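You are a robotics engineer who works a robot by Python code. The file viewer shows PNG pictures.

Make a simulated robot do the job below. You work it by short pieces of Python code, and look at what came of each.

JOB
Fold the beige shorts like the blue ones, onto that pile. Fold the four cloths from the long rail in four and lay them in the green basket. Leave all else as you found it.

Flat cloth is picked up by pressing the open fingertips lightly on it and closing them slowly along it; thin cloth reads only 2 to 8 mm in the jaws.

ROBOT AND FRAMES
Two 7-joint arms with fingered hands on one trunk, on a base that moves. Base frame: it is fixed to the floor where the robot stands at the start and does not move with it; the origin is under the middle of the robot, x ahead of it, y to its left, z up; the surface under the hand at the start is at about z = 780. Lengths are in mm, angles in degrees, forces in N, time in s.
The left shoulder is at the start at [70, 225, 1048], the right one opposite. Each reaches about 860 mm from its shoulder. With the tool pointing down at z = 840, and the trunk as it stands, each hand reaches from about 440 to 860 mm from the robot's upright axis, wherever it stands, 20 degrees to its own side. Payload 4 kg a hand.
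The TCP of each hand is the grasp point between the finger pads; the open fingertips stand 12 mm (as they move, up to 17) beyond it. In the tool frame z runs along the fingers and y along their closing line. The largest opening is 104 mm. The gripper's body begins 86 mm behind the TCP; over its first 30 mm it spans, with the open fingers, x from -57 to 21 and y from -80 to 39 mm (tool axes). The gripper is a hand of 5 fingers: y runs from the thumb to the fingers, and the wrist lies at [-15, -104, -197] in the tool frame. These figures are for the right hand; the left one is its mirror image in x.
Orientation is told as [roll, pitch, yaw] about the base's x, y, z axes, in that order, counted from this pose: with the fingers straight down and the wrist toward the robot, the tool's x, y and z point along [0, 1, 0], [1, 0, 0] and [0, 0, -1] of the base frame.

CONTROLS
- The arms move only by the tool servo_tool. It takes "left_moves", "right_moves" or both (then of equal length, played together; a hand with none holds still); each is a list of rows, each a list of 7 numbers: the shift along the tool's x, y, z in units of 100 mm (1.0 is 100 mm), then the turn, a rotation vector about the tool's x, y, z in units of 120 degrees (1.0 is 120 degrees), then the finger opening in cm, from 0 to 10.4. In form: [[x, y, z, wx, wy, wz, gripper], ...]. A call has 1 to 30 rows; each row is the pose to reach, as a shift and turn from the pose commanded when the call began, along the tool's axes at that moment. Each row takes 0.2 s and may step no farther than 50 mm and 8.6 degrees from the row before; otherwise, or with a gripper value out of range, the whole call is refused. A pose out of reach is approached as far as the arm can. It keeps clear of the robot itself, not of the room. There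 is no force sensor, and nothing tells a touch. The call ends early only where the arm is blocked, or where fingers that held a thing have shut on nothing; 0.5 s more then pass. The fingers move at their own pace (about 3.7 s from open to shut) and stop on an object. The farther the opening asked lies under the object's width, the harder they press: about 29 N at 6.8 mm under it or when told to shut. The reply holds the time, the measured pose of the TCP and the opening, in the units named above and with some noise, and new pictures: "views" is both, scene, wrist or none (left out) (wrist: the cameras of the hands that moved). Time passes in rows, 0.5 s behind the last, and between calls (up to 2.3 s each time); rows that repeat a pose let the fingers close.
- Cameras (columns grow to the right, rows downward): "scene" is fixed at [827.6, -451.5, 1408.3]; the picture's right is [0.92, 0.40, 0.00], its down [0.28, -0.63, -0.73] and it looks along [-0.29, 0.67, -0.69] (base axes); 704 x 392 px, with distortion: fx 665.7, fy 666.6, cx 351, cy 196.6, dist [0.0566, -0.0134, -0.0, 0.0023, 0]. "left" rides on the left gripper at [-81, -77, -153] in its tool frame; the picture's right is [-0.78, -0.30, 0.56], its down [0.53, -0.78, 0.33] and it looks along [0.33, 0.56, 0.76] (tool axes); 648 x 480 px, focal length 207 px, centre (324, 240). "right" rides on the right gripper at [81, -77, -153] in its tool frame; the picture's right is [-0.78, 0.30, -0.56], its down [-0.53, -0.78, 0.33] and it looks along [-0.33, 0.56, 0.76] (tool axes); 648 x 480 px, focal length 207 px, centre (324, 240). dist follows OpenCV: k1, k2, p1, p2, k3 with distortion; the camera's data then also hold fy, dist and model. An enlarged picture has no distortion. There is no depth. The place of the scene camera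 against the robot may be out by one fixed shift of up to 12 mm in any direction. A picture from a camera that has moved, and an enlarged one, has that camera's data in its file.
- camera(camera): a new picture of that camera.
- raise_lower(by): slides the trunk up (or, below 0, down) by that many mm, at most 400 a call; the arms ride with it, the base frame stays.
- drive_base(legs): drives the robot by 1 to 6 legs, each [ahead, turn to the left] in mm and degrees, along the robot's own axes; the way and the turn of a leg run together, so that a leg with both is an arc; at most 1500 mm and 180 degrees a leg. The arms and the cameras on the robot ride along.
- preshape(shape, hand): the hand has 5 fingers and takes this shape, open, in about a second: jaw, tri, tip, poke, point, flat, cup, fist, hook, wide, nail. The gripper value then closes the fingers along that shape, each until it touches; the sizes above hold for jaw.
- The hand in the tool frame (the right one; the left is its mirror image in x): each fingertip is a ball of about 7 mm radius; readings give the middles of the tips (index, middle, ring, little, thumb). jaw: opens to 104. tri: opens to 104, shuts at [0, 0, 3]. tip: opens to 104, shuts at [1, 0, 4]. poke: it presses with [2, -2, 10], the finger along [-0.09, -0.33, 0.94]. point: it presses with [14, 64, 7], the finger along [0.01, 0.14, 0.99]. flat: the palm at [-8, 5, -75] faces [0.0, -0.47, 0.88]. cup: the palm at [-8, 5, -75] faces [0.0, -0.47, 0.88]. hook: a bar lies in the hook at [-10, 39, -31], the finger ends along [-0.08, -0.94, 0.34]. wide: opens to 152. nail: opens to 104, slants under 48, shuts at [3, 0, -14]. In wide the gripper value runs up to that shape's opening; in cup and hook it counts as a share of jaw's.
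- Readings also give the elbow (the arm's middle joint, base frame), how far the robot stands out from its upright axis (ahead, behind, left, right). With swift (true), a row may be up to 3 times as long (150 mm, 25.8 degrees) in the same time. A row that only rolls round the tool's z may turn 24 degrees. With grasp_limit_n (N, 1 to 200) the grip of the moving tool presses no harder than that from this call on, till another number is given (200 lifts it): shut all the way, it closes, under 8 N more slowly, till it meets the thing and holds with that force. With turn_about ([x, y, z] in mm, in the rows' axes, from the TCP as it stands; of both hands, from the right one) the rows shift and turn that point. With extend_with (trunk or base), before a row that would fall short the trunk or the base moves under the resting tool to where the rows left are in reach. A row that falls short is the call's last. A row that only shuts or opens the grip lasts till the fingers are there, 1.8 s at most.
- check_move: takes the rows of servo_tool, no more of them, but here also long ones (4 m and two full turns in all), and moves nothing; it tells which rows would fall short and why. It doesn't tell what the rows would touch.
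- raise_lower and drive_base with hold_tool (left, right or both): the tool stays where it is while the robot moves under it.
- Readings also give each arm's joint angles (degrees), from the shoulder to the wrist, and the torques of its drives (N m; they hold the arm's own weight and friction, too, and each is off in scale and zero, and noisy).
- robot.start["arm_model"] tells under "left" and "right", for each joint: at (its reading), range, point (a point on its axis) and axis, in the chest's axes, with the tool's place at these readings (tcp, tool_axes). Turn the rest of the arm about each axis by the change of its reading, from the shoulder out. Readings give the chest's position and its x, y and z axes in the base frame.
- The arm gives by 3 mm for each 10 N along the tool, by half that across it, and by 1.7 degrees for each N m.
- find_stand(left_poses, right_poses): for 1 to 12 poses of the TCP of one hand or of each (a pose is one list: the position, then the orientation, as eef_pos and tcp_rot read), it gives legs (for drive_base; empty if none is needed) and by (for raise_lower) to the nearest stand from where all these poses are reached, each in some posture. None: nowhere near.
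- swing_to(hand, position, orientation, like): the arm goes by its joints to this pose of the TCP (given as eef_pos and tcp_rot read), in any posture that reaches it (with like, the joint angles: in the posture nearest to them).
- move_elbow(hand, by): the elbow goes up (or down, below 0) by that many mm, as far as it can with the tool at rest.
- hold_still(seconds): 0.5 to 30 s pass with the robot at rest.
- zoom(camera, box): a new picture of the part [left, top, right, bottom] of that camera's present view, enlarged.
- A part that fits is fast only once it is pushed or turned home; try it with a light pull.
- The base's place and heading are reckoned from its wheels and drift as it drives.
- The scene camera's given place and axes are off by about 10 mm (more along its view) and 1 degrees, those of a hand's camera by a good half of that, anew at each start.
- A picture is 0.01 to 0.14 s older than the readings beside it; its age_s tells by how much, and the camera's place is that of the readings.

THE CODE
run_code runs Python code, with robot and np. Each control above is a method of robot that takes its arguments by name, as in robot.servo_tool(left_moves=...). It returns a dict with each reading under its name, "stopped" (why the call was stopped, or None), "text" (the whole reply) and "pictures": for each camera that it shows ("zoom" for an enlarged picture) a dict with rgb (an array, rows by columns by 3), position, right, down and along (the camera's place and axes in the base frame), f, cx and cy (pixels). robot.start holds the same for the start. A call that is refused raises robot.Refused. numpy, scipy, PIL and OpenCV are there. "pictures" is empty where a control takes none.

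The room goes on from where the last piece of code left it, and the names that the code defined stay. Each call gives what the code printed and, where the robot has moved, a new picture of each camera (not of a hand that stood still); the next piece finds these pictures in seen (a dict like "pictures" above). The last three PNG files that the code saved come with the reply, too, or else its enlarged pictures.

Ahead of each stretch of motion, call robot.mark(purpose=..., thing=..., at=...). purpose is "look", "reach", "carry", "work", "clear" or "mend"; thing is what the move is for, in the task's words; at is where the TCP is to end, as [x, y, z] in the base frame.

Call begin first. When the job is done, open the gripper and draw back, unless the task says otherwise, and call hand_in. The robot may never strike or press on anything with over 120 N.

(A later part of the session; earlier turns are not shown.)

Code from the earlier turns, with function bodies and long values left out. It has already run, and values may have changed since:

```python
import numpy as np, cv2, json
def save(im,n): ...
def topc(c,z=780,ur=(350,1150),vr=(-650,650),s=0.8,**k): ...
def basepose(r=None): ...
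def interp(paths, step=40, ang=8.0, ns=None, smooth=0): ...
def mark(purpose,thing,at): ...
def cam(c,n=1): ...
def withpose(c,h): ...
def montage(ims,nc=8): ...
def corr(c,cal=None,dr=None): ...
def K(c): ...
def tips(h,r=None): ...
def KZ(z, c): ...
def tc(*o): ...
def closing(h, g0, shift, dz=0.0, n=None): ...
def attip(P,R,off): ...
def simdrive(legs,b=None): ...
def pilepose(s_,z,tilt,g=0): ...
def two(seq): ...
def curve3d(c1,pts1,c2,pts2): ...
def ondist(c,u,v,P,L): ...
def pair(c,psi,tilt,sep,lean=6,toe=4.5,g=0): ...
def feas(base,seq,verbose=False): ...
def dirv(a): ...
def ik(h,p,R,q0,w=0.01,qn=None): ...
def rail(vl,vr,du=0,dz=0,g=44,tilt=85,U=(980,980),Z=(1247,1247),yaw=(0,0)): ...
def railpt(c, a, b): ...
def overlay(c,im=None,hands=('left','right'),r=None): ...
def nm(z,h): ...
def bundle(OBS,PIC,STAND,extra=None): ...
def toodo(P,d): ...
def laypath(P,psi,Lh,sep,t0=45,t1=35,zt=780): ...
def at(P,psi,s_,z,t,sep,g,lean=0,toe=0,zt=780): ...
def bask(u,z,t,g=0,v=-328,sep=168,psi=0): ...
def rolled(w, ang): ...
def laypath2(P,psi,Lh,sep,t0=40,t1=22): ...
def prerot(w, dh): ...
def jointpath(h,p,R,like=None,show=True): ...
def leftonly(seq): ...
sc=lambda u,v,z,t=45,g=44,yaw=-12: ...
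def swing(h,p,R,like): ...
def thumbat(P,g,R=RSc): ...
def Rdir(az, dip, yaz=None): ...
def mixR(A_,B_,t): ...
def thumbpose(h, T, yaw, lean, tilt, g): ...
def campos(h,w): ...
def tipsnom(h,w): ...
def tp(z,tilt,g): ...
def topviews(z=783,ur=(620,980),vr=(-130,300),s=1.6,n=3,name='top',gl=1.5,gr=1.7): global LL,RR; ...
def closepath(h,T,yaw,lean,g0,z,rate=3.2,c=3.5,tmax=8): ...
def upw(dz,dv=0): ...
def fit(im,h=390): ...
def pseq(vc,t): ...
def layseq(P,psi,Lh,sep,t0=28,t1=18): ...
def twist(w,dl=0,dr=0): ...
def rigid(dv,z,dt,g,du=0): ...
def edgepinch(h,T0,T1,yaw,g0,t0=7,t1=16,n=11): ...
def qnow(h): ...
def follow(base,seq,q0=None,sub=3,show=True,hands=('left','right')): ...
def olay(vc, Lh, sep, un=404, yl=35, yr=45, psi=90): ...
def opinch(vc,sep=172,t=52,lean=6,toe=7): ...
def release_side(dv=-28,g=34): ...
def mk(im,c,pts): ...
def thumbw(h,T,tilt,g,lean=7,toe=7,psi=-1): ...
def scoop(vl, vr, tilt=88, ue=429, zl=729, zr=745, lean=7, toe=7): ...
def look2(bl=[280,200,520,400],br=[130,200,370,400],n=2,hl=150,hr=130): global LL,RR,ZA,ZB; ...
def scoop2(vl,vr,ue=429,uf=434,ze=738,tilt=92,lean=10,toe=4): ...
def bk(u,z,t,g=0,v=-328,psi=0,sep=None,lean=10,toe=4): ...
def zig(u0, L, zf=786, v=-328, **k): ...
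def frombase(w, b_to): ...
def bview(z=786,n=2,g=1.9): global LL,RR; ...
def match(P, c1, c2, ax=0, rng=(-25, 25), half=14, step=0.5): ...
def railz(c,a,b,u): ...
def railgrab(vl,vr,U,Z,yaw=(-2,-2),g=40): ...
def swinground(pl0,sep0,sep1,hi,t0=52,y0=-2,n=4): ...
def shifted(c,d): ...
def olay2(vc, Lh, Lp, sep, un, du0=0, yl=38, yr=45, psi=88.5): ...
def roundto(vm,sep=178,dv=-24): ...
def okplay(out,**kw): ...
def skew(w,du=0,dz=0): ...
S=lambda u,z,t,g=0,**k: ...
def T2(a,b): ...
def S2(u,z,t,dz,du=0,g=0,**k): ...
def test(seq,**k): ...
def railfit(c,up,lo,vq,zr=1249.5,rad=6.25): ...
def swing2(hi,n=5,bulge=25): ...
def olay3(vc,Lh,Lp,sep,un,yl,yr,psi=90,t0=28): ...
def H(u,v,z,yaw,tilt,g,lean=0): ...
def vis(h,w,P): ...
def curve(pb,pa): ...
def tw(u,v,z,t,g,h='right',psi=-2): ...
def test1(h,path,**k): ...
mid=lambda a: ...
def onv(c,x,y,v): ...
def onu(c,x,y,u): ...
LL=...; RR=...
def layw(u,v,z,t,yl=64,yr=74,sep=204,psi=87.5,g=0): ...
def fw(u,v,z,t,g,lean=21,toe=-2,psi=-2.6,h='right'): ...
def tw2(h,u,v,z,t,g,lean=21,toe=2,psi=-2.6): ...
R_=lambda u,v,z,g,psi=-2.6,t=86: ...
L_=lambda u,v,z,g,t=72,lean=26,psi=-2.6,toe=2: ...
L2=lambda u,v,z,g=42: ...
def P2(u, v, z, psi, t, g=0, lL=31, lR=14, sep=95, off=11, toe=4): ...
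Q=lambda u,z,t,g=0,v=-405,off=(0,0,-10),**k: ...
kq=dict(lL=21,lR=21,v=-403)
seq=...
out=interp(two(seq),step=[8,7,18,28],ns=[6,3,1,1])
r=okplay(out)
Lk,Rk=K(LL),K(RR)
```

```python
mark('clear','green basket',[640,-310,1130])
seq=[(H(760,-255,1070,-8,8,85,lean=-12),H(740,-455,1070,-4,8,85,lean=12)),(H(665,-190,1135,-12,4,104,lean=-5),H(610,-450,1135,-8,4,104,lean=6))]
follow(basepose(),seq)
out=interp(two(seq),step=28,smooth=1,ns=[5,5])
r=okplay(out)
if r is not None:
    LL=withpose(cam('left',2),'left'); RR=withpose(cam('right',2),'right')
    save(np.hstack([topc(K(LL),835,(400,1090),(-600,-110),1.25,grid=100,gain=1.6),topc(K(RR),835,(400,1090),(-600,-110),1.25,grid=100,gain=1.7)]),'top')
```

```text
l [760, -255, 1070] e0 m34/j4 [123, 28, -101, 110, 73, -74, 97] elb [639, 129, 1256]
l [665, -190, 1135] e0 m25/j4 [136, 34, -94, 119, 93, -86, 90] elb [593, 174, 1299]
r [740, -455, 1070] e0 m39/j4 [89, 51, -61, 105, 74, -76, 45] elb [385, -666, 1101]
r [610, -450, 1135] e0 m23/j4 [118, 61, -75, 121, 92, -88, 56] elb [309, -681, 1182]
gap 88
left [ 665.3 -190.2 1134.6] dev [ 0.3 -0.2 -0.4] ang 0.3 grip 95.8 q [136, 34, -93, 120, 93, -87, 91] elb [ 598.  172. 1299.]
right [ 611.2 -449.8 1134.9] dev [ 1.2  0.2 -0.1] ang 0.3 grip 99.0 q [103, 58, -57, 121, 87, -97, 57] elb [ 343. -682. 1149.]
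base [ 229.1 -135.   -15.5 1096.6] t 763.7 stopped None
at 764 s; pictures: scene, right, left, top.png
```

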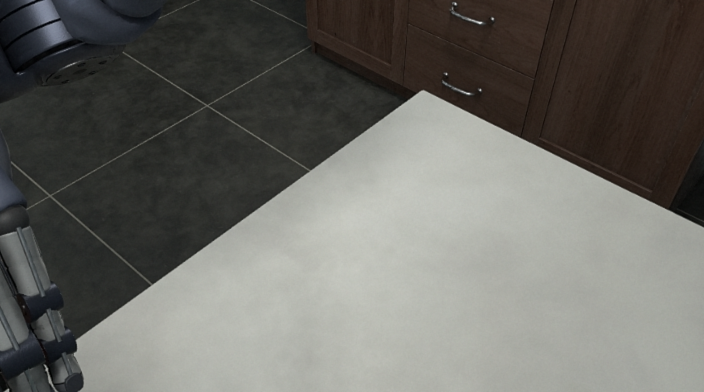

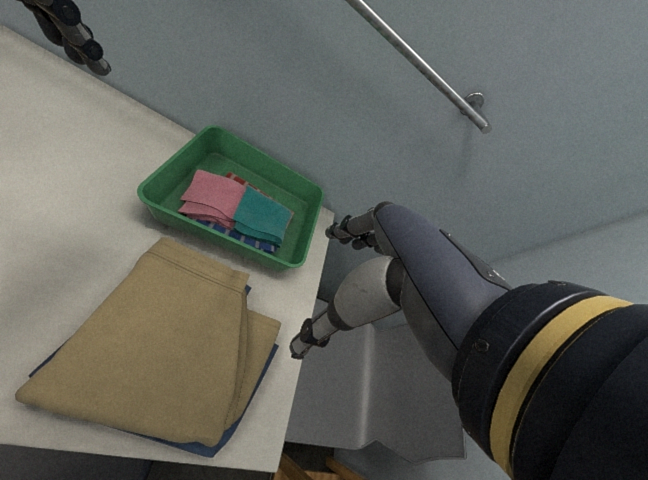

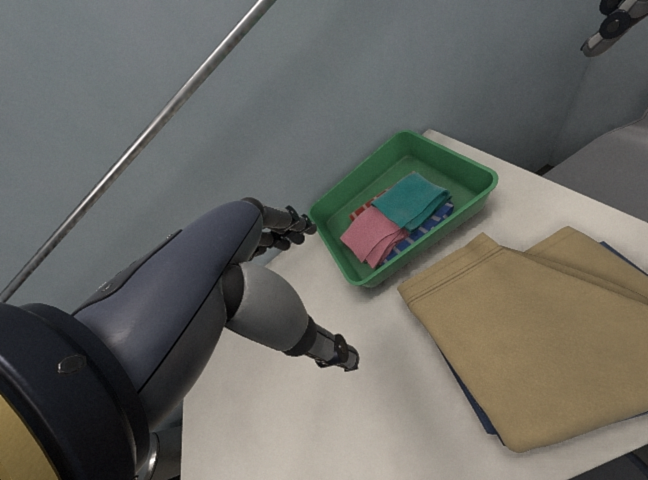

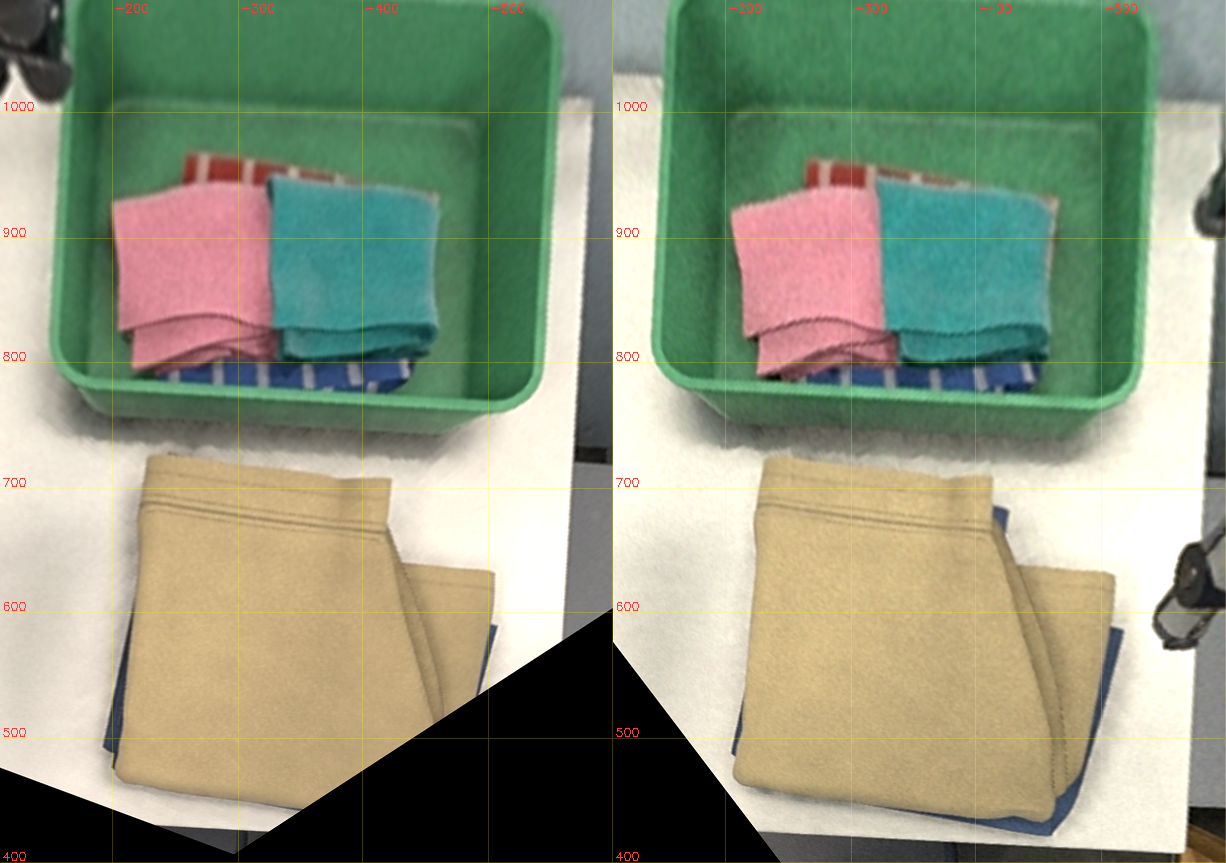

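Request:
hand_in()

```text
Handed in.
```

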